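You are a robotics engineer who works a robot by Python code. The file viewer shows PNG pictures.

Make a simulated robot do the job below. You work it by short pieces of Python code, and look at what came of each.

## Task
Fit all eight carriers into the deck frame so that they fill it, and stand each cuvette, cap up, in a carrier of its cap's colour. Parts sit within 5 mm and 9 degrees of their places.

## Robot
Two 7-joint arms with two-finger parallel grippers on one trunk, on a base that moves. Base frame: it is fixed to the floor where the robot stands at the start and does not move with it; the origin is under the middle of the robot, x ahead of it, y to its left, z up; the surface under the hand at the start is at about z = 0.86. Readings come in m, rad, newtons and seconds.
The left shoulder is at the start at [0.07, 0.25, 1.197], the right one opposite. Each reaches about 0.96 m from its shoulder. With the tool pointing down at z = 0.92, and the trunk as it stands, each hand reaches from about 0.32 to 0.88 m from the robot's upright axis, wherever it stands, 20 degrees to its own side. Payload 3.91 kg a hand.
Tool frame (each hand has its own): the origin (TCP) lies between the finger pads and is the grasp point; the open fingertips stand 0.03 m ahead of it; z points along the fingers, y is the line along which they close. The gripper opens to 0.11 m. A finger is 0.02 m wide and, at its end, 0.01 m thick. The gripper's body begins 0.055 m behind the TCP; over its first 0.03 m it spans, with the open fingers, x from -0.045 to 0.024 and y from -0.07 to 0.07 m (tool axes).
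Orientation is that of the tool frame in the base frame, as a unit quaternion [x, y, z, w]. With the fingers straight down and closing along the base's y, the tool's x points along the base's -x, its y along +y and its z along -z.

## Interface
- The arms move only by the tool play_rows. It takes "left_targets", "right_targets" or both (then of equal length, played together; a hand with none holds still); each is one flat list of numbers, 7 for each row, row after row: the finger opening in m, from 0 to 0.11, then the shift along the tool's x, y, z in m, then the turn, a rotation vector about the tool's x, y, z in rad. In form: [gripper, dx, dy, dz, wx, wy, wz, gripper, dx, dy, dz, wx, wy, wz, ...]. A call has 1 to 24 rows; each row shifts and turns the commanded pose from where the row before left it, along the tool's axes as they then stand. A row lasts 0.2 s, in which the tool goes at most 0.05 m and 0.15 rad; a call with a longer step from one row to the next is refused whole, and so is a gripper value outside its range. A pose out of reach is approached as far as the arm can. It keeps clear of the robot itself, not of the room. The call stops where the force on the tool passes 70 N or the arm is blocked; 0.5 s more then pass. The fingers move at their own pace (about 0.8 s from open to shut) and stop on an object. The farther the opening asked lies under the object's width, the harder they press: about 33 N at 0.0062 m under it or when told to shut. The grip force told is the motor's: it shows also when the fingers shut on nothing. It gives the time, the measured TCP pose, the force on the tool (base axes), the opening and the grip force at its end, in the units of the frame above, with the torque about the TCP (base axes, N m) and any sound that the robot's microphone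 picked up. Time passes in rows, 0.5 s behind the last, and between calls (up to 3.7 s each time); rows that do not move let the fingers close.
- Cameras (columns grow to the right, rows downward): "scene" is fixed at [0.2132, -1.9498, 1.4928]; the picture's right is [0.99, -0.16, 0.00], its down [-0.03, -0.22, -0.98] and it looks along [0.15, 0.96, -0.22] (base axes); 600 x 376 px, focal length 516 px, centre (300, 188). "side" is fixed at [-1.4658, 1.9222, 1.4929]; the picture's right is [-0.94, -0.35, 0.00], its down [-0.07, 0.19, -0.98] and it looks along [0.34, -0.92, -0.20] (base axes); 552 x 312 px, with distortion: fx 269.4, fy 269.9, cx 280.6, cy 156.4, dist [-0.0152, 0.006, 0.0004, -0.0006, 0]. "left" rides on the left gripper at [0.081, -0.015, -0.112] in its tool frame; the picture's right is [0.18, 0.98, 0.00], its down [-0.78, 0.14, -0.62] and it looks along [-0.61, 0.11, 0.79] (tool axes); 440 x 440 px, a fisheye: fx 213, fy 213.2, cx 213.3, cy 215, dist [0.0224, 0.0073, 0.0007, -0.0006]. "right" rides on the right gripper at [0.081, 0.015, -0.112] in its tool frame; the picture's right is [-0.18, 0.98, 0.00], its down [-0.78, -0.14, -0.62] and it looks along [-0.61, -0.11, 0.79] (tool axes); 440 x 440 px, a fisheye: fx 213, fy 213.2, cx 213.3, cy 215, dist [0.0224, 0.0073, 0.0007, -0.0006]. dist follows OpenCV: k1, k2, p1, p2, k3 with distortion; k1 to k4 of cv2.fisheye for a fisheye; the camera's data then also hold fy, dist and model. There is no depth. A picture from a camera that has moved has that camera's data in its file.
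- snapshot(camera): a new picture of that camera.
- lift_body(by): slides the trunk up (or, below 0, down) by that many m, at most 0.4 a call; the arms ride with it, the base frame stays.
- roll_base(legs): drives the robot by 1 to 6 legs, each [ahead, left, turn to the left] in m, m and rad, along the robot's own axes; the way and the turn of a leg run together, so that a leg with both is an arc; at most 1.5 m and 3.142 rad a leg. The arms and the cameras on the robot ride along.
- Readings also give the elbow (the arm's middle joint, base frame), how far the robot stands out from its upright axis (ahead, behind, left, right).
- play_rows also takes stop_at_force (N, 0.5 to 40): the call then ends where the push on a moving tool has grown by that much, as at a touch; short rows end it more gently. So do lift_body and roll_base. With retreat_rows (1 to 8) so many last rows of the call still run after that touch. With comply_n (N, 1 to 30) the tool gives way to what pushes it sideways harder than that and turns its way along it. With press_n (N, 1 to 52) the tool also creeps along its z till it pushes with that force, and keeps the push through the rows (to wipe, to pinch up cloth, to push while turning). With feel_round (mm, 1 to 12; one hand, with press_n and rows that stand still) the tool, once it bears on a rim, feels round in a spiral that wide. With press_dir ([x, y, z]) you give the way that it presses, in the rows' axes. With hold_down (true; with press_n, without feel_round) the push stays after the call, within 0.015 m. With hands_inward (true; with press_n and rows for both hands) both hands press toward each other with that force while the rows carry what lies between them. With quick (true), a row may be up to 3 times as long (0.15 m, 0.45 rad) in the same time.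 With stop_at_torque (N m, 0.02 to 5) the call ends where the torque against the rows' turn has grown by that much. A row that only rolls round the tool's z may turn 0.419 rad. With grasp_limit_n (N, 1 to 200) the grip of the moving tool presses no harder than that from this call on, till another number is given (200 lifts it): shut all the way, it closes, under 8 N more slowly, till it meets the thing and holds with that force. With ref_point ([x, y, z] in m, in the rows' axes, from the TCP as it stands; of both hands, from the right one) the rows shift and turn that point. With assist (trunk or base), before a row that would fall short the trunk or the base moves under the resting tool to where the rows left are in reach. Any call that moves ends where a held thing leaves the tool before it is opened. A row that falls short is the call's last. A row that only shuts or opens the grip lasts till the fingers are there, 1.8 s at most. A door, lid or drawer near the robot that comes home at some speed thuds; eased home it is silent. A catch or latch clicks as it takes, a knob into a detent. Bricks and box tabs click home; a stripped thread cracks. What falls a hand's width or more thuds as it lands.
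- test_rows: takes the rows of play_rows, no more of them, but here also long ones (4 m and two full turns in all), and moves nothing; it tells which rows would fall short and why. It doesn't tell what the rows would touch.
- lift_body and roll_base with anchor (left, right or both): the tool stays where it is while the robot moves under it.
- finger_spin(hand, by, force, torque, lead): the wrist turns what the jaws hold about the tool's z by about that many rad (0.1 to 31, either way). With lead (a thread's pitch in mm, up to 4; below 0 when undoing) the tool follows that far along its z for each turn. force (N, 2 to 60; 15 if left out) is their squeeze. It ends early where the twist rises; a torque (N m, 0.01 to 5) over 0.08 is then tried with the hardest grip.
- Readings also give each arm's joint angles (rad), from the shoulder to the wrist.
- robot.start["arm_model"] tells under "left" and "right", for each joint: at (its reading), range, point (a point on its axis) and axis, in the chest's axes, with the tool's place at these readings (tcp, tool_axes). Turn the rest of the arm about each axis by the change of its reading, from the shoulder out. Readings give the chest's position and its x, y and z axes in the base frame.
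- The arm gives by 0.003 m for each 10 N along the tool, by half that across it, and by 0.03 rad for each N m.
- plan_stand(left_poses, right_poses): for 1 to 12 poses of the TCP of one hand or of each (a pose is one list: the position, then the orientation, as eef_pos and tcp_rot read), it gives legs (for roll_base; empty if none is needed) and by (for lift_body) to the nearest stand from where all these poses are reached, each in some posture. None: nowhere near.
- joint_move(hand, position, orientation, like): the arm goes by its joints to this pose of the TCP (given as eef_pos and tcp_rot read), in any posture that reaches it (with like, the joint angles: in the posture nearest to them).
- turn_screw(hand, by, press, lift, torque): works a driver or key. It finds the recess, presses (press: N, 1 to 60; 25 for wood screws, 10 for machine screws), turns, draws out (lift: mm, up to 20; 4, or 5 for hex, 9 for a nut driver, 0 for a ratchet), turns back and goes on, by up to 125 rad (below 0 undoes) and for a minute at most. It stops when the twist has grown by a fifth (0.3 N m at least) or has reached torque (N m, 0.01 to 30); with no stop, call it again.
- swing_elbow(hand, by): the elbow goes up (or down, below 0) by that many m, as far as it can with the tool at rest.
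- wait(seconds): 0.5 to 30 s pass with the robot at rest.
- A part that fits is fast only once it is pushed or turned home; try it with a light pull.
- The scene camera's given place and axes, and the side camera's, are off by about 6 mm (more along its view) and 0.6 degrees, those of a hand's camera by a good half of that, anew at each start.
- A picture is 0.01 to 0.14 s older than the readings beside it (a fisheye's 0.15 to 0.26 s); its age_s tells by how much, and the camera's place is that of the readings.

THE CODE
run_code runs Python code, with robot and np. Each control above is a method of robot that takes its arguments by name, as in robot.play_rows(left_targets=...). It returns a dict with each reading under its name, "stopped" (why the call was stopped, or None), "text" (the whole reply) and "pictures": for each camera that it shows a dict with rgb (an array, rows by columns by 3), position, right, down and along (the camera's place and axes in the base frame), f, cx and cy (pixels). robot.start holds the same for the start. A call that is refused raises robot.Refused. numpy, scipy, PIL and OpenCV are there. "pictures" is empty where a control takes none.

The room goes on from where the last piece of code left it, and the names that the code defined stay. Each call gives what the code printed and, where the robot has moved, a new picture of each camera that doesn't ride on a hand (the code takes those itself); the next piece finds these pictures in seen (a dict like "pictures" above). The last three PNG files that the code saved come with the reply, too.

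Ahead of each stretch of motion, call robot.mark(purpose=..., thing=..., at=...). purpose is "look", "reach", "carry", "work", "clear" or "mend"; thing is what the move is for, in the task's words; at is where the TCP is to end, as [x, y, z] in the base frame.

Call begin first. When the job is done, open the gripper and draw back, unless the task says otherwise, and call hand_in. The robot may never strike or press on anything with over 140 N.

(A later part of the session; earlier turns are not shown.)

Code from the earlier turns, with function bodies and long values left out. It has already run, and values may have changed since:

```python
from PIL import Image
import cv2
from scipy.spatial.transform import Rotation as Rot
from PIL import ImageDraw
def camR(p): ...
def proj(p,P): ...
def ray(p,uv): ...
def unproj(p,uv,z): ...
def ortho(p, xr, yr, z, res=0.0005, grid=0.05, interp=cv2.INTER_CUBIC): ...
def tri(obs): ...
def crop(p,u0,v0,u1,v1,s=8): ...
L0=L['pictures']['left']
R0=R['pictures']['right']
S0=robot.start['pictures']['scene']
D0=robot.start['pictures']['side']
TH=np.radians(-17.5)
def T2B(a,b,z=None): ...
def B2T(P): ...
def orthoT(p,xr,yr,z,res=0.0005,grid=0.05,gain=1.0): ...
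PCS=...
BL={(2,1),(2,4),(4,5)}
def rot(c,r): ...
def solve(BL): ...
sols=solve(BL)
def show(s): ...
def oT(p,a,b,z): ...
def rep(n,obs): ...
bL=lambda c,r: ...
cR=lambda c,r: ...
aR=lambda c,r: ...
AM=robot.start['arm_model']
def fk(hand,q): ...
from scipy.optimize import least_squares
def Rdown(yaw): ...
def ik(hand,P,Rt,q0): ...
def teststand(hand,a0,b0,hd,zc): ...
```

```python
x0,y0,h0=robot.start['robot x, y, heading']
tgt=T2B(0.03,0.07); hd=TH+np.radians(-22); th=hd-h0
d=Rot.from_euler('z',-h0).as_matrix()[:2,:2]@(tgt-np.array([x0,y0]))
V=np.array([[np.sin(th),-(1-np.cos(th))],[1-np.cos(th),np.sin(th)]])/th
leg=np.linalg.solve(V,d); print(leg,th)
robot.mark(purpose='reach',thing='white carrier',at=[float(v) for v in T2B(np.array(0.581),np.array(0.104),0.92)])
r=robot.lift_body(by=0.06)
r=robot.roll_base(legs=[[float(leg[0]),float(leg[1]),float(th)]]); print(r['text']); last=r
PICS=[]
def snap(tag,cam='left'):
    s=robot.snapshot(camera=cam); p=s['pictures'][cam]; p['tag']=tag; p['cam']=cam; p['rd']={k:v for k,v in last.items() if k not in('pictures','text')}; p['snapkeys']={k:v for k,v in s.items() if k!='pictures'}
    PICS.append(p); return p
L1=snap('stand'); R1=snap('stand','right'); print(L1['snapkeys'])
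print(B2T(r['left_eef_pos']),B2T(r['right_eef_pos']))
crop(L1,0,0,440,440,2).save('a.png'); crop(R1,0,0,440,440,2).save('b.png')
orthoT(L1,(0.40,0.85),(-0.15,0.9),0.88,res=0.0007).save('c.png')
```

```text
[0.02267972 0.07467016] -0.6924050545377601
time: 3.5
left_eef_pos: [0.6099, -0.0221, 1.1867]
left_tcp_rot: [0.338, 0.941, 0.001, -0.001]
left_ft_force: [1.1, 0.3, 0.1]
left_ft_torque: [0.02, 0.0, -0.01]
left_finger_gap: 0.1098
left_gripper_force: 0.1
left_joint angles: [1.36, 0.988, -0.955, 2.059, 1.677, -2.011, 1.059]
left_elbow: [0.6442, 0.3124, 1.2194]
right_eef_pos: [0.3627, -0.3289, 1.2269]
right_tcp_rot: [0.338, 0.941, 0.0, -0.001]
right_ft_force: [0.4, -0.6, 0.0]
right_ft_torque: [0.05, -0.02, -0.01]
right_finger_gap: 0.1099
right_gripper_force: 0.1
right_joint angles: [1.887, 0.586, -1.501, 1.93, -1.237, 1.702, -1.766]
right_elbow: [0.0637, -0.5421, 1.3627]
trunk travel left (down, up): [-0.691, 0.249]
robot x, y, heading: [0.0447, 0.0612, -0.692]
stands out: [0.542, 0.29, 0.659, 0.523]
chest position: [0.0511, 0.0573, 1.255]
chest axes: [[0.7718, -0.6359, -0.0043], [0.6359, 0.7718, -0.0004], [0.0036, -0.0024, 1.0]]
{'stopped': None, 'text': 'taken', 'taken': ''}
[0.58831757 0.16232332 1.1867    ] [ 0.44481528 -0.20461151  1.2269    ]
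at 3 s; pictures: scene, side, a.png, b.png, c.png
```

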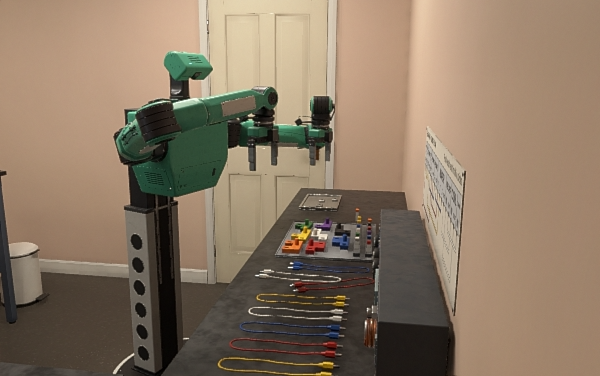

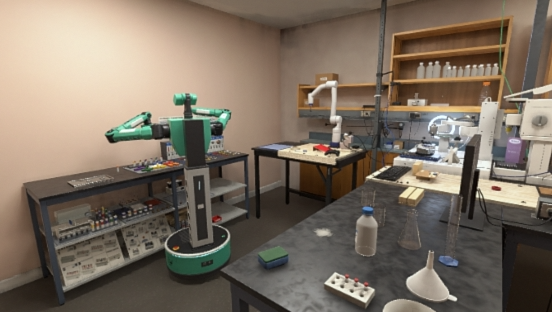

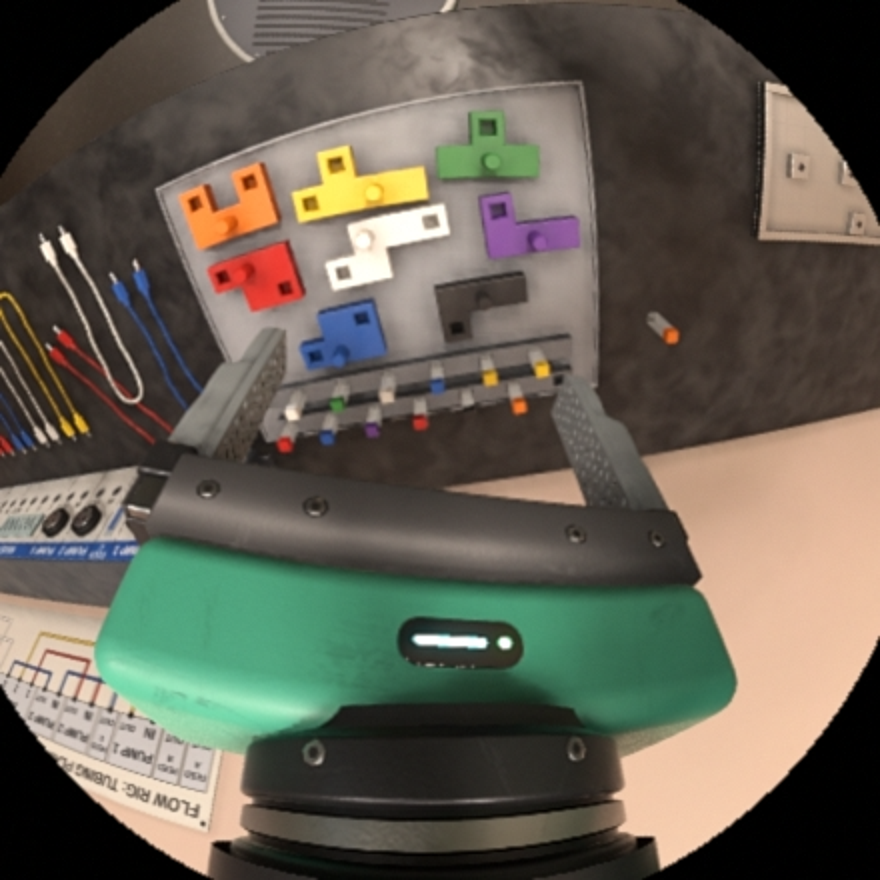

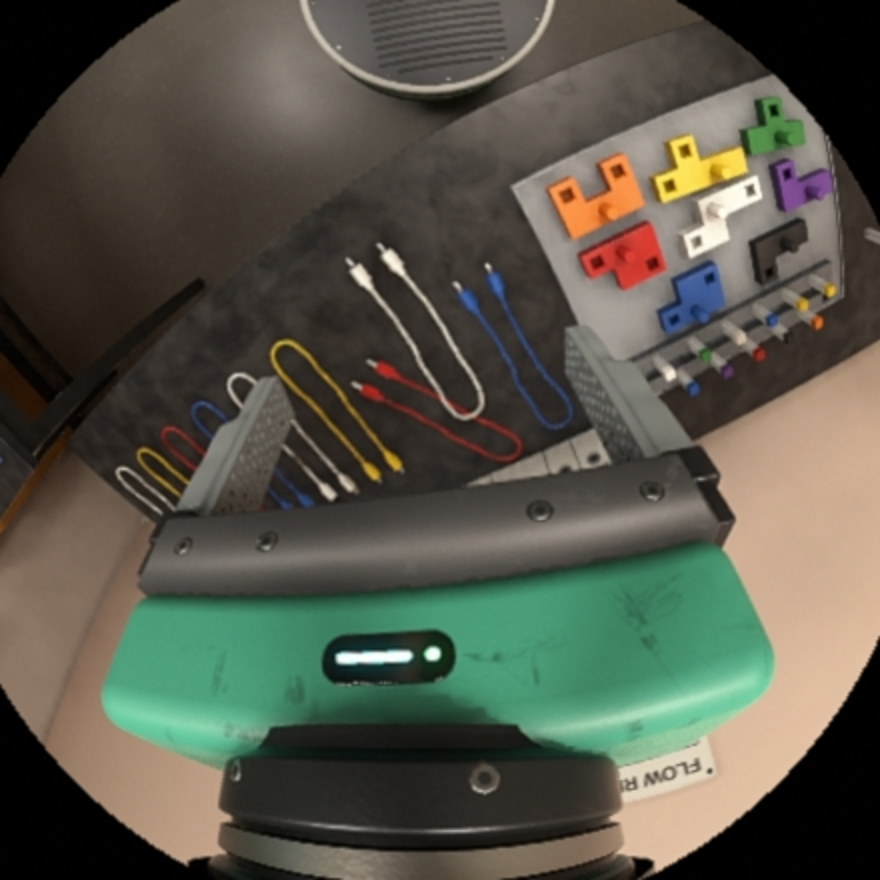

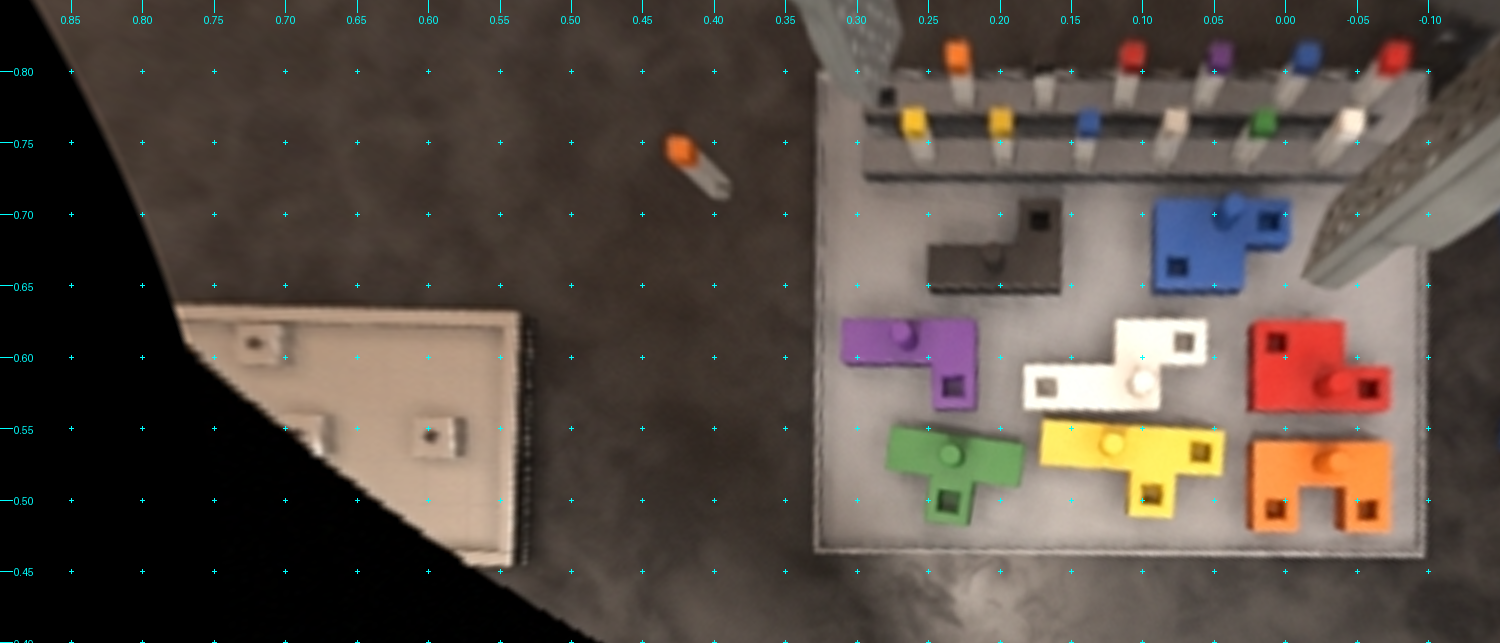

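```python
RT=Rot.from_euler('z',TH).as_matrix()
def Pb(a,b,z): return RT@np.array([a,b,z],float)
def Rb(yawdeg): return Rdown(TH+np.radians(yawdeg))
def meas(r=None):
    r=r or last
    return np.array(r['left_eef_pos']),Rot.from_quat(r['left_tcp_rot']).as_matrix()
def yawof(Rm):
    y=RT.T@Rm[:,1]; return np.degrees(np.arctan2(-y[0],y[1]))
def status(r=None):
    r=r or last; P,Rm=meas(r); z=RT.T@Rm[:,2]
    print('t',r['time'],'pos',np.round(B2T(P),4),'yaw %.2f'%yawof(Rm),'tilt',np.round(z[:2],4),'err mm',np.round(B2T(P-CMD['P'])*1000,1),'gap',r['left_finger_gap'],'gf',r['left_gripper_force'],'F',np.round(B2T(r['left_ft_force']),1),'T',np.round(B2T(r['left_ft_torque']),2),'stop',r['stopped'])
    print('   q',r['left_joint angles'],'elbow',np.round(B2T(r['left_elbow']),3),'chest',r['chest position'], [ (k,r[k]) for k in r if k not in BASEKEYS])
BASEKEYS=set(last.keys())
P_,R_=meas(); CMD=dict(P=P_,R=R_,yaw=yawof(R_),g=0.11)
def mkrows(poses):
    P,Rm=CMD['P'].copy(),CMD['R'].copy(); rows=[]
    for Pn,Rn,g in poses:
        rows+= [float(g)]+[float(v) for v in Rm.T@(Pn-P)]+[float(v) for v in Rot.from_matrix(Rm.T@Rn).as_rotvec()]
        P,Rm=Pn,Rn
    return rows
def play(poses,yaw=None,**kw):
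    global last
    r=robot.play_rows(left_targets=mkrows(poses),**kw); last=r
    CMD.update(P=poses[-1][0].copy(),R=poses[-1][1].copy(),g=poses[-1][2])
    if yaw is not None: CMD['yaw']=yaw
    status(r); return r
def path(wps,yaw=None,g=None,rad=0.04,vmax=0.047,acc=0.02,turn=(0,1),gwin=(0,1),Rend=None):
    # wps in bench coords; rounded corners, eased speed
    pts=[B2T(CMD['P'])]+[np.array(w,float) for w in wps]; D=[pts[0]]
    for i in range(1,len(pts)-1):
        u=pts[i]-pts[i-1]; v=pts[i+1]-pts[i]; lu,lv=np.linalg.norm(u),np.linalg.norm(v)
        ri=rad[i-1] if isinstance(rad,list) else (rad,rad)
        A=pts[i]-u/lu*min(ri[0],lu*(1 if i==1 else .5)); B=pts[i]+v/lv*min(ri[1],lv*(1 if i==len(pts)-2 else .5))
        for t in np.linspace(0,1,20): D.append((1-t)**2*A+2*t*(1-t)*pts[i]+t*t*B)
    D.append(pts[-1]); D=np.array(D); s=np.r_[0,np.cumsum(np.linalg.norm(np.diff(D,axis=0),axis=1))]; Lg=max(s[-1],1e-6)
    y0=CMD['yaw']; y1=y0 if yaw is None else yaw; g0=CMD['g']; g1=g0 if g is None else g
    e0=Rot.from_matrix(CMD['R']@Rb(y0).T).as_rotvec(); e1=np.zeros(3) if Rend is None else np.array(Rend)
    ss=np.linspace(0,Lg,2001); fr=lambda x,w: np.clip((x/Lg-w[0])/(w[1]-w[0]),0,1)
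    dy=np.abs(np.gradient(np.radians(y1-y0)*fr(ss,turn),ss))
    v=np.minimum(vmax,0.143/np.maximum(dy,1e-9)); v[0]=v[-1]=1e-4; ds=ss[1]
    for i in range(1,len(v)): v[i]=min(v[i],np.sqrt(v[i-1]**2+2*acc*ds))
    for i in range(len(v)-2,-1,-1): v[i]=min(v[i],np.sqrt(v[i+1]**2+2*acc*ds))
    t=np.r_[0,np.cumsum(2*ds/(v[1:]+v[:-1]))]; n=max(1,int(np.ceil(t[-1]))); out=[]
    for k in range(1,n+1):
        x=np.interp(t[-1]*k/n,t,ss); p=np.array([np.interp(x,s,D[:,j]) for j in range(3)])
        f=x/Lg
        out.append((RT@p,Rot.from_rotvec(e0*(1-f)+e1*f).as_matrix()@Rb(y0+(y1-y0)*fr(x,turn)),g0+(g1-g0)*fr(x,gwin)))
    return out
def go(wps,yaw=None,kw={},**k):
    ps=path(wps,yaw=yaw,**k); print('rows',len(ps))
    while len(ps)>24:
        r=play(ps[:24],**kw); ps=ps[24:]
        if r['stopped']: return r
    return play(ps,yaw=yaw,**kw)
def mark(purpose,thing,at): robot.mark(purpose=purpose,thing=thing,at=[round(float(v),4) for v in Pb(*at)])
mark('reach','white carrier',(0.58,0.104,0.915))
r=go([(0.58,0.104,1.02)],yaw=0,g=0.04)
print(r['pictures'].keys())
L2=snap('white hover'); crop(L2,0,0,440,440,2).save('a.png'); orthoT(L2,(0.43,0.83),(-0.12,0.45),0.88,res=0.0004).save('b.png')
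```

```text
rows 7
t 5.8 pos [0.5767 0.1031 1.0214] yaw 0.25 tilt [-0.002  -0.0003] err mm [-3.3 -0.9  1.4] gap 0.0401 gf 0.0 F [-0.6 -0.1 -0.3] T [ 0.01 -0.02 -0.01] stop None
   q [1.244, 0.922, -1.297, 2.07, 1.401, -1.669, 1.499] elbow [0.527 0.473 1.175] chest [0.0506, 0.0578, 1.2548] [("left joints allow a turn about the tool's z of", [4.363, -1.571])]
dict_keys([])
at 6 s; pictures: scene, side, a.png, b.png
```

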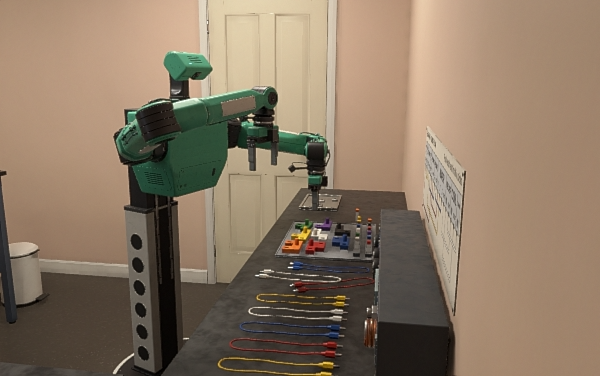

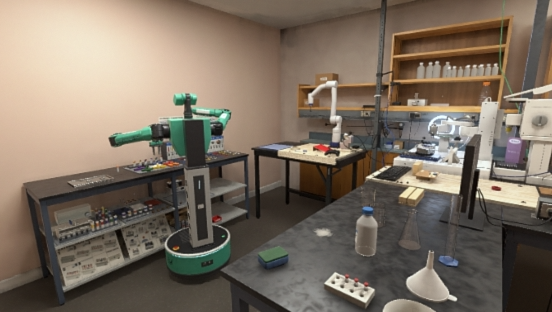

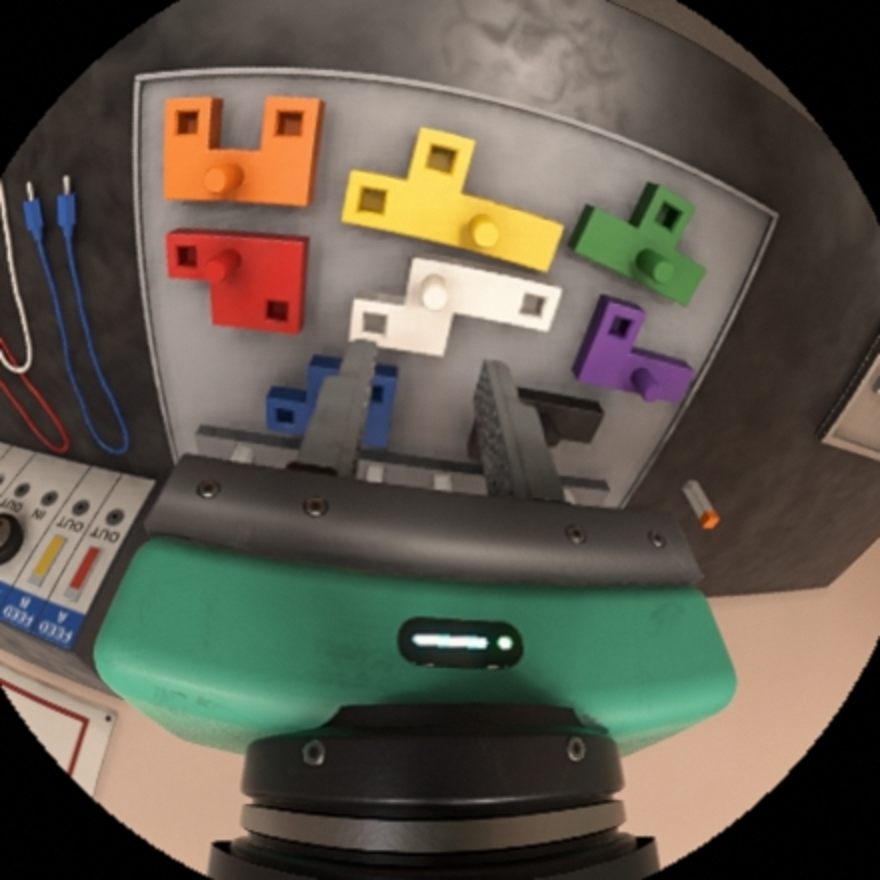

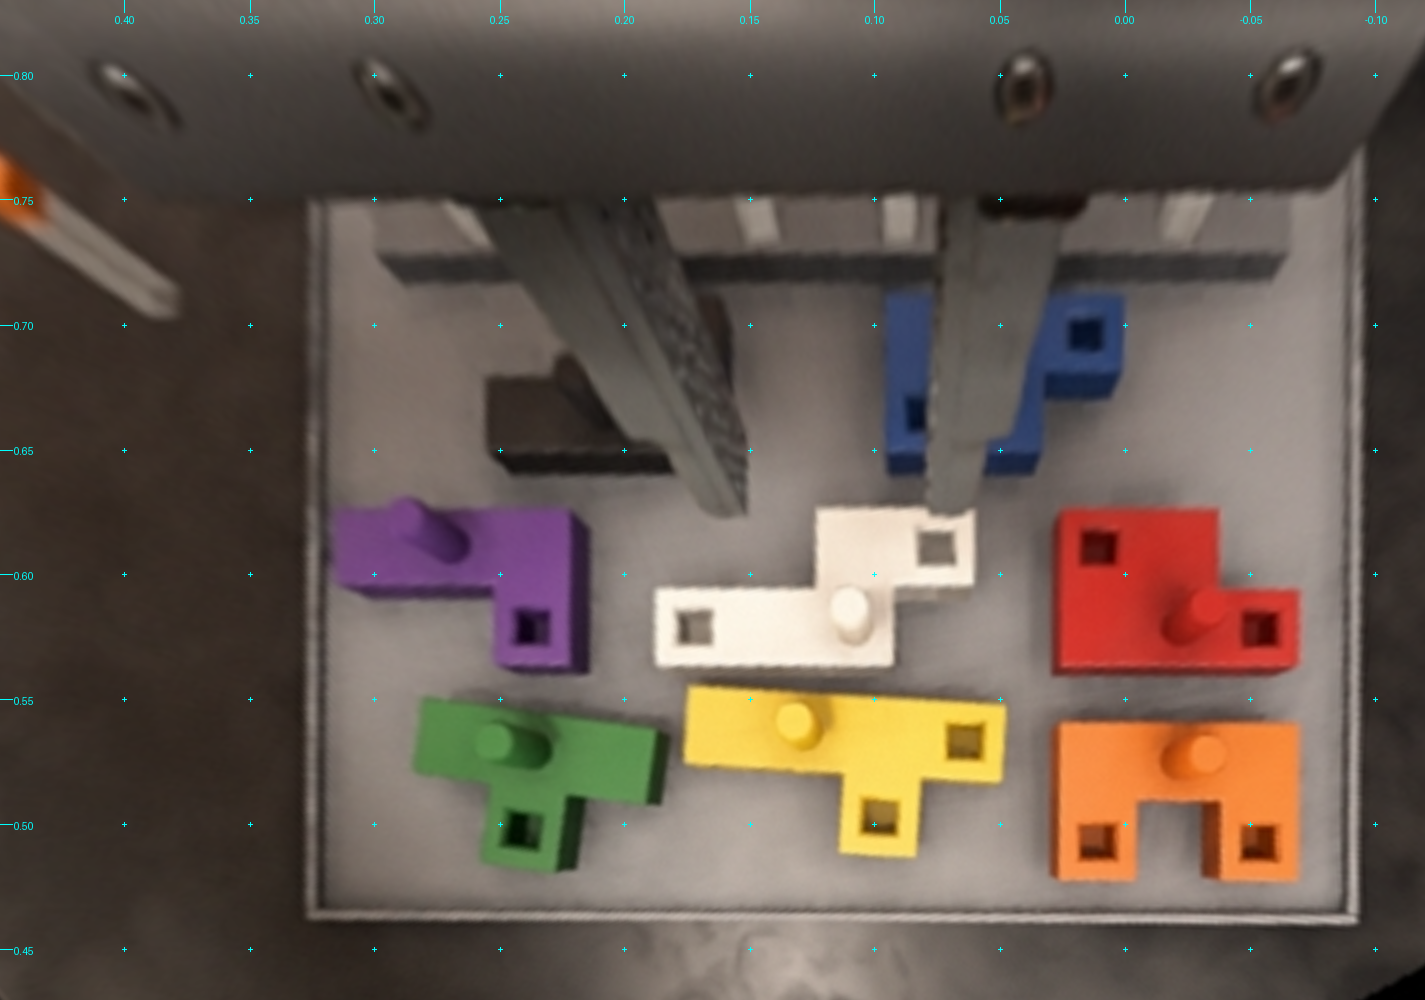

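```python
print(last['text'])
L0['rd']={k:v for k,v in robot.start.items() if k not in('pictures','text','arm_model')}; R0['rd']=L0['rd']; L0['cam']='left'; R0['cam']='right'
for p in (L0,L1,L2):
    P,Rm=meas(p['rd']); print(np.round(Rm.T@(p['position']-P),4),np.round(Rm.T@camR(p),4).T.tolist(),p['age_s'])
for i in range(3):
    s=robot.snapshot(camera='left')['pictures']['left']; print(s['position'],s['along'],s['right'],s['age_s'],np.abs(s['rgb'].astype(float)-L2['rgb']).mean())
print(L2['position'],L2['along'])
```

```text
time: 5.8
left_eef_pos: [0.581, -0.0751, 1.0214]
left_tcp_rot: [0.15, 0.989, 0.0, -0.001]
left_ft_force: [-0.6, 0.1, -0.3]
left_ft_torque: [0.0, -0.02, -0.01]
left_finger_gap: 0.0401
left_gripper_force: 0.0
left_joint angles: [1.244, 0.922, -1.297, 2.07, 1.401, -1.669, 1.499]
left_elbow: [0.6448, 0.2925, 1.1754]
right_eef_pos: [0.3623, -0.3275, 1.2277]
right_tcp_rot: [0.338, 0.941, -0.001, -0.001]
right_ft_force: [0.4, 0.0, 0.3]
right_ft_torque: [-0.03, -0.01, 0.01]
right_finger_gap: 0.1099
right_gripper_force: 0.0
right_joint angles: [1.888, 0.586, -1.501, 1.93, -1.237, 1.703, -1.766]
right_elbow: [0.0637, -0.5421, 1.3627]
left joints allow a turn about the tool's z of: [4.363, -1.571]
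trunk travel left (down, up): [-0.691, 0.249]
robot x, y, heading: [0.0447, 0.0611, -0.69]
stands out: [0.552, 0.29, 0.634, 0.523]
chest position: [0.0506, 0.0578, 1.2548]
chest axes: [[0.7723, -0.6352, -0.0038], [0.6352, 0.7723, -0.0005], [0.0033, -0.002, 1.0]]
[ 0.0799 -0.0139 -0.1113] [[0.1789, 0.9839, 0.0014], [-0.774, 0.1416, -0.6171], [-0.6074, 0.1093, 0.7869]] 0.196
[ 0.0816 -0.0139 -0.1109] [[0.1787, 0.9839, 0.0023], [-0.776, 0.1424, -0.6143], [-0.6049, 0.108, 0.789]] 0.196
[ 0.0798 -0.0127 -0.1111] [[0.1757, 0.9845, 0.0028], [-0.7755, 0.1401, -0.6156], [-0.6064, 0.1059, 0.7881]] 0.19
[ 0.5012 -0.0636  1.1327] [ 0.609  -0.0784 -0.7893] [ 0.1241  0.9923 -0.0027] 0.19 1.9189187327823691
[ 0.5012 -0.0636  1.1327] [ 0.609  -0.0784 -0.7893] [ 0.1241  0.9923 -0.0027] 0.19 1.9179769283746557
[ 0.5012 -0.0636  1.1327] [ 0.609  -0.0784 -0.7893] [ 0.1241  0.9923 -0.0027] 0.19 2.032784090909091
[ 0.5012 -0.0636  1.1327] [ 0.609  -0.0784 -0.7893]
at 6 s; pictures: none, as the robot has not moved
```

```python
from scipy.ndimage import map_coordinates, gaussian_filter1d
C=0.032
def snap(tag,cam='left',n=4):
    ps=[robot.snapshot(camera=cam)['pictures'][cam] for i in range(n)]; p=ps[-1]
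    p['rgb']=np.round(np.mean([q['rgb'].astype(float) for q in ps],0)).astype(np.uint8)
    p['tag']=tag; p['cam']=cam; p['rd']={k:v for k,v in last.items() if k not in('pictures','text')}; p['cmd']=dict(CMD)
    PICS.append(p); return p
def R2(t): c,s=np.cos(t),np.sin(t); return np.array([[c,-s,0],[s,c,0],[0,0,1]])
def camT(p):  # given camera pose in bench coords
    U,_,Vt=np.linalg.svd(camR(p)); return RT.T@p['position'],RT.T@(U@Vt)
def projc(p,c):
    r=np.hypot(c[:,0],c[:,1]); th=np.arctan2(r,c[:,2]); k=p['dist']
    s=th*(1+k[0]*th**2+k[1]*th**4+k[2]*th**6+k[3]*th**8)/np.maximum(r,1e-12)
    return np.stack([p['f']*c[:,0]*s+p['cx'],p['fy']*c[:,1]*s+p['cy']],1)
def pj(p,cam,X): return projc(p,(np.atleast_2d(X)-cam[0])@cam[1])
def withcam(p,cam):
    q=dict(p); Rm=RT@cam[1]; q.update(position=RT@cam[0],right=Rm[:,0],down=Rm[:,1],along=Rm[:,2]); return q
def occl(O,X,boxes,eps=0.0015):
    D=X-O; Ln=np.linalg.norm(D,axis=1); D=D/Ln[:,None]; hit=np.zeros(len(X),bool)
    for c,h,Rm in boxes:
        o=(O-c)@Rm; d=D@Rm; d=np.where(np.abs(d)<1e-9,1e-9,d)
        t1=(-h-o)/d; t2=(h-o)/d; tn=np.minimum(t1,t2).max(1); tf=np.maximum(t1,t2).min(1)
        hit|=(tn<tf)&(tf>0)&(tn<Ln-eps)
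    return hit
MOUNT={'left':(np.array([0.0805,-0.014,-0.111]),None),'right':(np.array([0.081,0.015,-0.112]),None)}
def orth(M): U,_,Vt=np.linalg.svd(M); return U@Vt
MOUNT['left']=(MOUNT['left'][0],orth(np.array([[0.1788,0.9839,0.0],[-0.775,0.1415,-0.6157],[-0.606,0.109,0.788]]).T))
MOUNT['right']=(MOUNT['right'][0],orth(np.array([[-0.1788,0.9839,0.0],[-0.775,-0.1415,-0.6157],[-0.606,-0.109,0.788]]).T))
def cam2tool(p,cam):
    t,Rm=MOUNT[p['cam']]; Rt=cam[1]@Rm.T; return cam[0]-Rt@t,Rt
def gripboxes(p,cam,m=0.003):
    P,Rt=cam2tool(p,cam); g=p['rd'][p['cam']+'_finger_gap']/2; B=[]
    for s in(-1,1):
        B.append((P+Rt@np.array([0,s*(g+0.005),-0.015]),np.array([0.011,0.005,0.045])+m,Rt))
        B.append((P+Rt@np.array([0,s*(g+0.007),-0.03]),np.array([0.013,0.007,0.035])+m,Rt))
    B.append((P+Rt@np.array([-0.05,0,-0.09]),np.array([0.074,0.075,0.035])+m,Rt))
    return B
G=dict(ins=0.0006,wh=0.0073,h=0.018,kr=0.008,kh=0.026)
def piece_edges(n,step=0.004):
    # rows: x,y,nx,ny,kind(0 outline,1 well)
    cs=set(PCS[n]['c']); E=[]
    for (i,j) in cs:
        for d in((1,0),(-1,0),(0,1),(0,-1)):
            t=np.array([-d[1],d[0]])
            if (i+d[0],j+d[1]) not in cs:
                for s in np.arange(-0.012,0.0121,step): E.append([*(np.array([i,j])*C+np.array(d)*C/2+t*s),*d,0])
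            if (i,j) in PCS[n]['w']:
                for s in (-0.0035,0,0.0035): E.append([*(np.array([i,j])*C+t*s),-d[0],-d[1],1])
    return np.array(E)
PE={n:piece_edges(n) for n in PCS}
def pose_R(x): return R2(x[3]) if len(x)==4 else Rot.from_rotvec([x[4],x[5],0]).as_matrix()@R2(x[3])
def epts(E,x,g,bottom=0):
    off=np.where(E[:,4]==0,-g['ins'],-g['wh']); Rm=pose_R(x)
    loc=np.c_[E[:,:2]+E[:,2:4]*off[:,None],-g['h']*bottom*np.ones(len(E))]
    return loc@Rm.T+x[:3],np.c_[E[:,2:4],np.zeros(len(E))]@Rm.T
def pieceboxes(n,x,body=True,m=0.0015):
    Rm=pose_R(x); B=[(x[:3]+Rm@np.array([0,0,G['kh']/2]),np.array([G['kr']+m,G['kr']+m,G['kh']/2]),Rm)]
    if body: B+=[(x[:3]+Rm@np.array([i*C,j*C,-G['h']/2]),np.array([C/2-0.001,C/2-0.001,G['h']/2-0.0003]),Rm) for i,j in PCS[n]['c']]
    return B
def imnormal(p,cam,X,N):
    uv=pj(p,cam,X); T=np.cross(N,[0,0,1.]); t=pj(p,cam,X+T*1e-4)-uv; t/=np.linalg.norm(t,axis=1,keepdims=True)
    n=np.c_[-t[:,1],t[:,0]]; n*=np.sign(((pj(p,cam,X+N*1e-4)-uv)*n).sum(1))[:,None]; return uv,n
def findedge(p,uv,n,W=3.0,thr=6):
    if 'sp' not in p:
        from scipy.ndimage import spline_filter
        p['sp']=[spline_filter(p['rgb'][...,k].astype(float)) for k in range(3)]
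    s=np.arange(-W-1.5,W+1.51,0.125); t=np.c_[-n[:,1],n[:,0]]; prof=0
    for o in(-0.8,0,0.8):
        q=uv[:,None]+n[:,None]*s[None,:,None]+t[:,None]*o
        prof=prof+np.stack([map_coordinates(p['sp'][k],[q[...,1],q[...,0]],order=3,prefilter=False,mode='mirror') for k in range(3)],-1)/3
    g=np.sqrt((gaussian_filter1d(prof,4,axis=1,order=1,mode='nearest')**2).mean(-1))*8
    w=np.exp(-0.5*(s/(W*0.9))**2)*(np.abs(s)<=W)
    pk=np.zeros_like(g,bool); pk[:,1:-1]=(g[:,1:-1]>=g[:,:-2])&(g[:,1:-1]>g[:,2:])
    sc=g*w*pk; k=np.clip(sc.argmax(1),1,len(s)-2); i=np.arange(len(uv))
    a,b,c=g[i,k-1],g[i,k],g[i,k+1]; d=s[k]+0.125*0.5*(a-c)/np.minimum(a-2*b+c,-1e-9)
    ok=(sc[i,k]>0)&(b>thr)&(np.hypot(uv[:,0]-p['cx'],uv[:,1]-p['cy'])<228)&(uv.min(1)>4)&(uv.max(1)<435)
    return uv+n*d[:,None],ok,b
def piece_obs(p,cam,n,x,others,W=3.0,usebottom=True):
    E=PE[n]; boxes=gripboxes(p,cam)+pieceboxes(n,x)+others
    Xt,N=epts(E,x,G); Xb,_=epts(E,x,G,1); uvt,nn=imnormal(p,cam,Xt,N); uvb,nb=imnormal(p,cam,Xb,N)
    side=((uvb-uvt)*nn).sum(1); out=[]
    for bot,X,uv,ni,sel in((0,Xt,uvt,nn,(side<0.3)|(side>3)|(E[:,4]==1)),(1,Xb,uvb,nb,(side>3)&(E[:,4]==0)&usebottom)):
        m,ok,st=findedge(p,uv,ni,W); ok&=sel&~occl(cam[0],X,boxes)
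        out.append(np.c_[E,np.full(len(E),bot),m,ni][ok])
    return np.vstack(out)
def piece_res(p,cam,O,x,g):
    X,_=epts(O[:,:5],x,g,O[:,5]); return ((pj(p,cam,X)-O[:,6:8])*O[:,8:10]).sum(1)
def dcam(cam,d): return cam[0]+d[:3],Rot.from_rotvec(d[3:]).as_matrix()@cam[1]
POS={n:np.array([PCS[n]['k'][0]-0.002,PCS[n]['k'][1]+0.002,0.88,np.radians(PCS[n]['k'][2])]) for n in PCS}
names=list(PCS)
def bundle0(pics,iters=(3.5,2.5,1.5)):
    for p in pics: p.setdefault('d',np.zeros(6))
    for W in iters:
        obs=[]
        for k,p in enumerate(pics):
            cam=dcam(camT(p),p['d'])
            for n in names:
                oth=sum([pieceboxes(m,POS[m]) for m in names if m!=n],[])
                O=piece_obs(p,cam,n,POS[n],oth,W)
                if len(O)>5: obs.append((k,n,O))
        c0=[camT(p) for p in pics]; np_=len(pics)
        def unpack(v):
            pos={n:np.array([v[6*np_+3*i],v[6*np_+3*i+1],v[-4],v[6*np_+3*i+2]]) for i,n in enumerate(names)}
            return v[:6*np_].reshape(-1,6),pos,dict(G,ins=v[-3],wh=v[-2],h=v[-1])
        def f(v):
            D,pos,g=unpack(v); cams=[dcam(c0[k],D[k]) for k in range(np_)]
            e=np.concatenate([piece_res(pics[k],cams[k],O,pos[n],g) for k,n,O in obs])/0.3
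            return np.r_[np.sign(e)*np.sqrt(np.log1p(e**2)),(D/np.array([.002]*3+[.005]*3)).ravel()]
        v=np.r_[np.concatenate([p['d'] for p in pics]),np.concatenate([POS[n][[0,1,3]] for n in names]),POS['white'][2],G['ins'],G['wh'],G['h']]
        r=least_squares(f,v,x_scale=1e-3); D,pos,g=unpack(r.x); POS.update(pos); G.update(g)
        for k,p in enumerate(pics): p['d']=D[k].copy()
    for k,p in enumerate(pics):
        e=np.concatenate([piece_res(p,dcam(c0[k],D[k]),O,POS[n],G) for kk,n,O in obs if kk==k])
        print(p['cam'],len(e),'mad',np.round(np.median(np.abs(e)),3),'d mm/mrad',np.round(D[k]*1000,1))
    print(G); 
    for n in names: print(n,np.round(POS[n][:3],4),np.round(np.degrees(POS[n][3]),2))
bundle0([L0,L1,L2,R0,R1])
```

```text
left 627 mad 0.111 d mm/mrad [ 0.9 -1.4 -0.7  2.7  1.5 -3.3]
left 540 mad 0.122 d mm/mrad [-3.2  1.3  1.3  2.5 -6.5  1.4]
left 671 mad 0.115 d mm/mrad [ 0.2 -2.8  0.7  4.   1.2 -0.3]
right 504 mad 0.128 d mm/mrad [ 0.9  0.4 -1.8  7.2  4.1 -3.2]
right 535 mad 0.126 d mm/mrad [1.2 2.5 0.6 6.7 0.4 3.4]
{'ins': np.float64(0.0005260175577616719), 'wh': np.float64(0.006974381843253299), 'h': np.float64(0.015576136898783396), 'kr': 0.008, 'kh': 0.026}
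orange [ 0.5252 -0.0225  0.8819] -0.34
yellow [0.5373 0.1263 0.8819] -3.6
green [0.5296 0.2345 0.8819] -7.96
red [ 0.5781 -0.0225  0.8819] -0.31
white [0.5787 0.1063 0.8819] -0.18
purple [0.6111 0.267  0.8819] -0.46
black [0.6636 0.2068 0.8819] -0.13
blue [0.6953 0.0468 0.8819] -0.19
at 6 s; pictures: none, as the robot has not moved
```

```python
def fkT(rd):
    P,Rm,_=fk('left',rd['left_joint angles']); A=orth(np.array(rd['chest axes']).T)
    return RT.T@(A@P+np.array(rd['chest position'])),RT.T@A@Rm
def yT(Rm): return np.degrees(np.arctan2(-Rm[0,1],Rm[1,1]))
def pp(n,P,Rm): print('  ',n,np.round(P*1000,1),'yaw %.2f'%yT(Rm),'tilt',np.round(Rm[:2,2]*1000,1))
for p in (L0,L1,L2):
    P,Rm=meas(p['rd']); pp('read',RT.T@P,RT.T@Rm); pp('camgiven',*cam2tool(p,camT(p))); pp('fk',*fkT(p['rd'])); pp('vis',*cam2tool(p,dcam(camT(p),p['d']))); print()
def overlay(p,cam,segs,box,s=6,pts=None):
    im=crop(p,*box,s); d=ImageDraw.Draw(im)
    for sg in segs:
        A,B=sg[:2]; uv=(pj(p,cam,np.linspace(A,B,12))-np.array(box[:2])+0.5)*s
        d.line([tuple(q) for q in uv],fill=sg[2] if len(sg)>2 else (0,255,255))
    if pts is not None:
        for q in (np.array(pts)-np.array(box[:2])+0.5)*s: d.ellipse([q[0]-1.5,q[1]-1.5,q[0]+1.5,q[1]+1.5],fill=(255,0,255))
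    return im
def boxsegs(c,h,Rm=np.eye(3),col=(0,255,255)):
    S=[]; h=np.array(h)
    for ax in range(3):
        for s1 in(-1,1):
            for s2 in(-1,1):
                a=np.zeros(3); a[(ax+1)%3]=s1; a[(ax+2)%3]=s2; b=a.copy(); a[ax]=-1; b[ax]=1
                S.append((c+Rm@(a*h),c+Rm@(b*h),col))
    return S
def fingersegs(g): return sum([boxsegs(np.array([0,s*(g/2+0.005),0]),[0.01,0.005,0.03]) for s in(-1,1)],[])
L2b=snap('white hover',n=8); L2b['d']=L2['d'].copy()
overlay(L2b,MOUNT['left'],fingersegs(0.0401),(140,160,300,260),8).save('a.png')
crop(L2b,140,160,300,260,8).save('b.png')
overlay(L0,MOUNT['left'],fingersegs(0.1098),(70,150,350,270),5).save('c.png')
```

```text
read [ 375.   426.9 1126.9] yaw 17.50 tilt [-3.8 -1.2]
   camgiven [ 375.7  427.2 1127.3] yaw 17.51 tilt [-1.9 -1.1]
   fk [ 371.7  425.2 1128.8] yaw 17.51 tilt [1.6 0.6]
   vis [ 376.5  425.8 1126.6] yaw 17.32 tilt [-3.5  1.6]

   read [ 588.3  162.3 1186.7] yaw -22.02 tilt [-1.9  2.1]
   camgiven [ 587.1  162.7 1186.5] yaw -22.02 tilt [-3.9  0.8]
   fk [ 583.9  163.  1187.4] yaw -21.97 tilt [ 0.1 -0.4]
   vis [ 584.6  164.3 1188.2] yaw -21.94 tilt [2.5 3.2]

   read [ 576.7  103.1 1021.4] yaw 0.25 tilt [-2.  -0.3]
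   camgiven [ 577.4  103.9 1021.5] yaw 0.07 tilt [-1.8 -2.5]
   fk [ 574.8  103.9 1022. ] yaw 0.22 tilt [ 2.7 -3.1]
   vis [ 577.5  101.5 1022.1] yaw 0.06 tilt [-3.   1.5]
at 6 s; pictures: a.png, b.png, c.png
```

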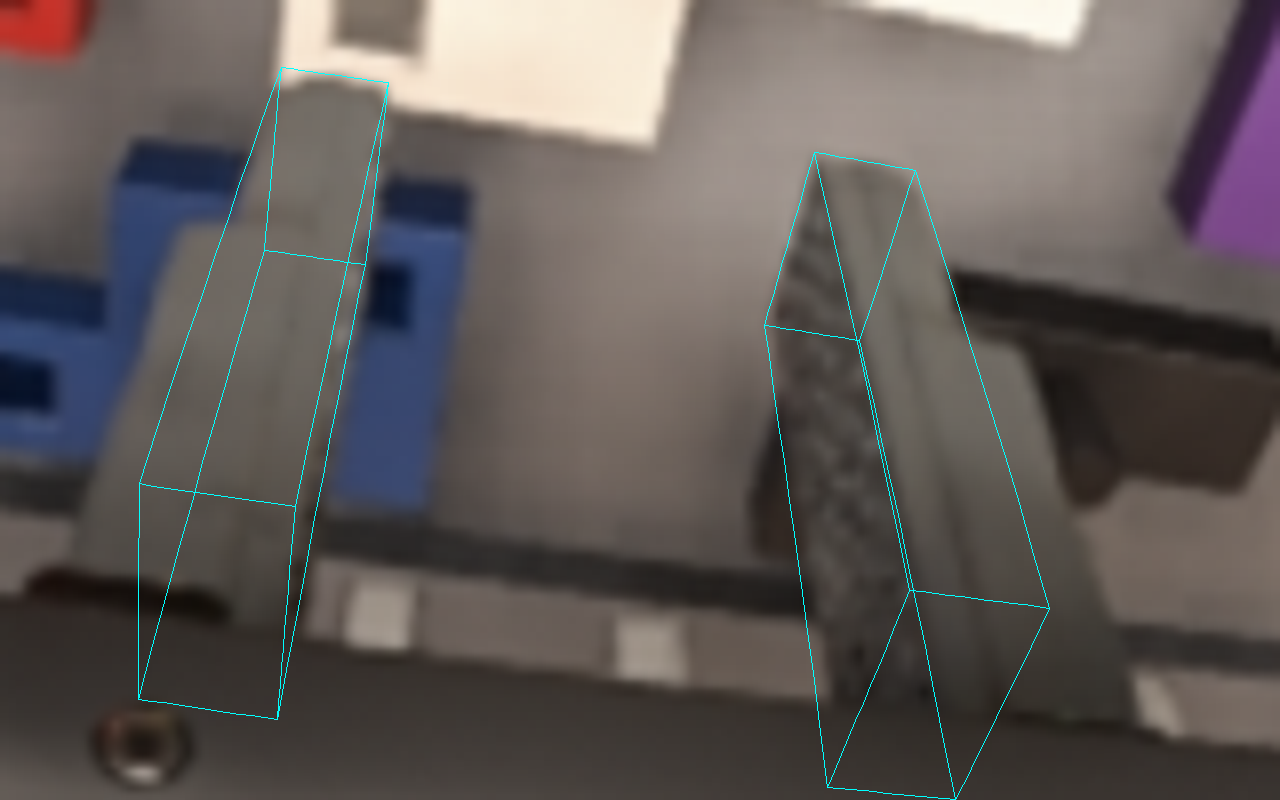

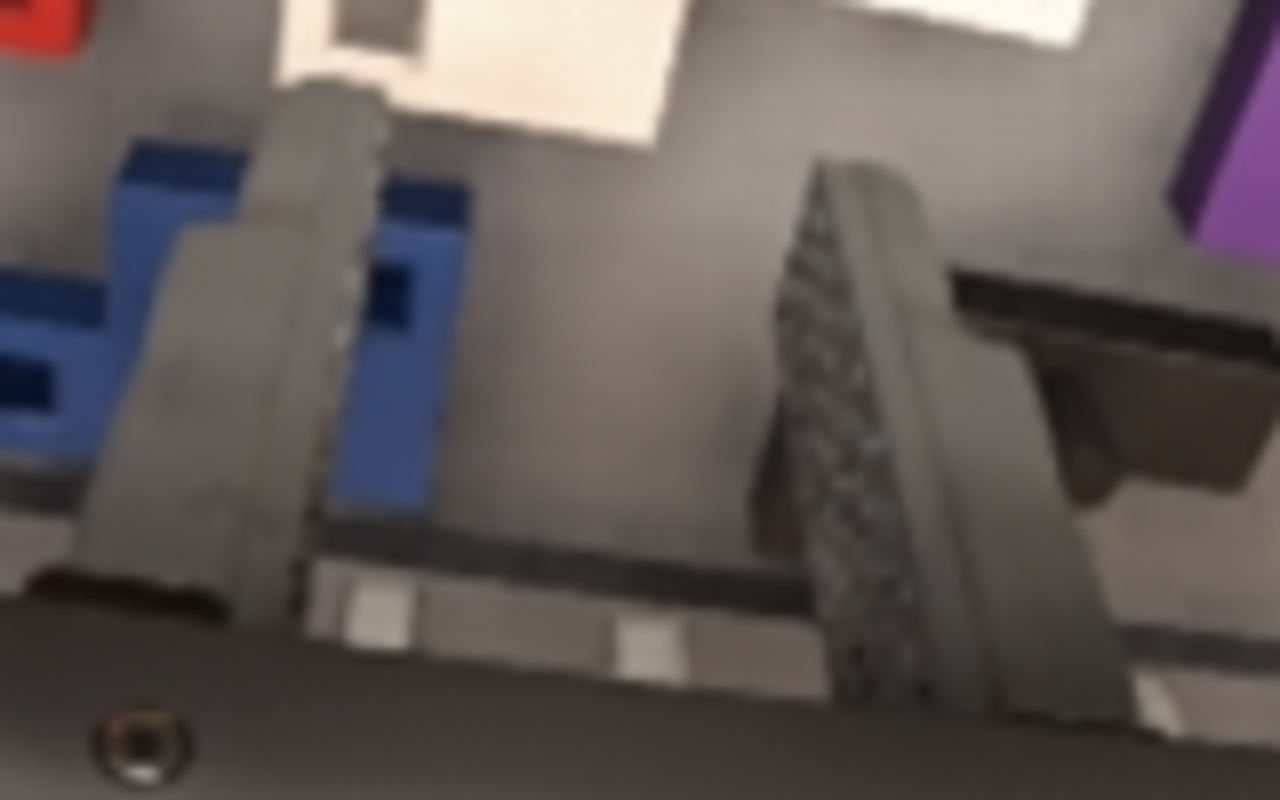

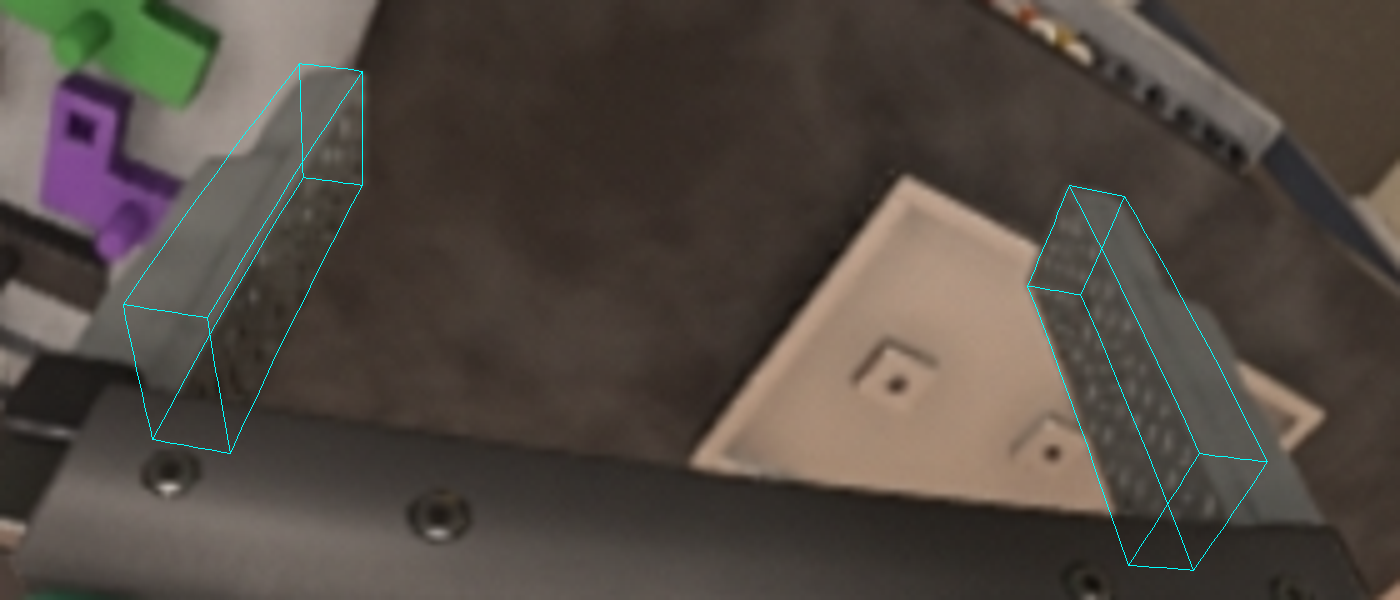

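```python
def knobsegs(x,r=None,h=None,col=(0,255,255)):
    r=r or G['kr']; h=h or G['kh']; Rm=pose_R(x); t=np.linspace(0,2*np.pi,17); S=[]
    for z in(0,h):
        Q=np.c_[r*np.cos(t),r*np.sin(t),z+0*t]@Rm.T+x[:3]; S+=[(Q[i],Q[i+1],col) for i in range(16)]
    return S
def setcmd(P,yaw=None):
    CMD['P']=RT@np.array(P,float)
    if yaw is not None: CMD['R']=R2(np.radians(yaw-CMD['yaw']))@CMD['R']; CMD['yaw']=yaw
overlay(L2b,dcam(camT(L2),L2['d']),sum([knobsegs(POS[n]) for n in names],[]),(70,40,360,240),5).save('a.png')
setcmd((0.5775,0.102,1.022))
r=go([(0.5787,0.1063,0.948)],g=0.036)
L3=snap('white pre')
bundle0([L0,L1,L2b,L3,R0,R1])
def report(p):
    P,Rm=meas(p['rd']); pp('read',RT.T@P,RT.T@Rm); pp('camgiven',*cam2tool(p,camT(p))); pp('fk',*fkT(p['rd'])); pp('vis',*cam2tool(p,dcam(camT(p),p['d']))); print()
report(L2b);report(L3)
overlay(L3,dcam(camT(L3),L3['d']),sum([knobsegs(POS[n]) for n in names],[]),(0,0,440,300),3).save('b.png')
```

```text
rows 4
t 7.0 pos [0.58   0.1091 0.9459] yaw 0.25 tilt [-0.0036 -0.0026] err mm [ 1.3  2.8 -2.1] gap 0.0371 gf 0.0 F [-0.3  0.6  0. ] T [-0.   -0.02  0.01] stop None
   q [1.122, 0.925, -1.353, 2.026, 1.269, -1.553, 1.459] elbow [0.512 0.476 1.148] chest [0.0498, 0.0569, 1.2554] [("left joints allow a turn about the tool's z of", [4.538, -1.571])]
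left 628 mad 0.114 d mm/mrad [ 1.  -0.9 -0.6  3.2  1.9 -3. ]
left 540 mad 0.14 d mm/mrad [-3.3  1.8  0.9  2.6 -7.2  1.6]
left 691 mad 0.107 d mm/mrad [ 0.3 -2.3  0.2  4.2  0.4 -0.2]
left 628 mad 0.142 d mm/mrad [-0.4 -2.6  1.   4.4  1.6 -0. ]
right 504 mad 0.134 d mm/mrad [ 1.   1.  -2.2  6.9  3.7 -3. ]
right 550 mad 0.133 d mm/mrad [1.5 3.1 0.6 6.4 0.7 3.5]
{'ins': np.float64(0.0005646765532693473), 'wh': np.float64(0.006930625314014401), 'h': np.float64(0.01589995743186193), 'kr': 0.008, 'kh': 0.026}
orange [ 0.5255 -0.022   0.8815] -0.34
yellow [0.5376 0.1268 0.8815] -3.59
green [0.5298 0.235  0.8815] -8.0
red [ 0.5785 -0.0221  0.8815] -0.21
white [0.579  0.1068 0.8815] -0.15
purple [0.6114 0.2676 0.8815] -0.36
black [0.664  0.2074 0.8815] -0.19
blue [0.6957 0.0473 0.8815] -0.15
   read [ 576.7  103.1 1021.4] yaw 0.25 tilt [-2.  -0.3]
   camgiven [ 577.4  103.9 1021.5] yaw 0.07 tilt [-1.8 -2.5]
   fk [ 574.8  103.9 1022. ] yaw 0.22 tilt [ 2.7 -3.1]
   vis [ 577.7  102.  1021.8] yaw 0.06 tilt [-2.2  1.7]

   read [580.  109.1 945.9] yaw 0.25 tilt [-3.6 -2.6]
   camgiven [579.9 108.4 948.1] yaw 0.10 tilt [-4.2 -0.8]
   fk [576.3 108.5 947.2] yaw 0.14 tilt [-0.1 -3.5]
   vis [579.3 106.3 949. ] yaw 0.10 tilt [-5.7  3.5]
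at 7 s; pictures: scene, side, a.png, b.png
```

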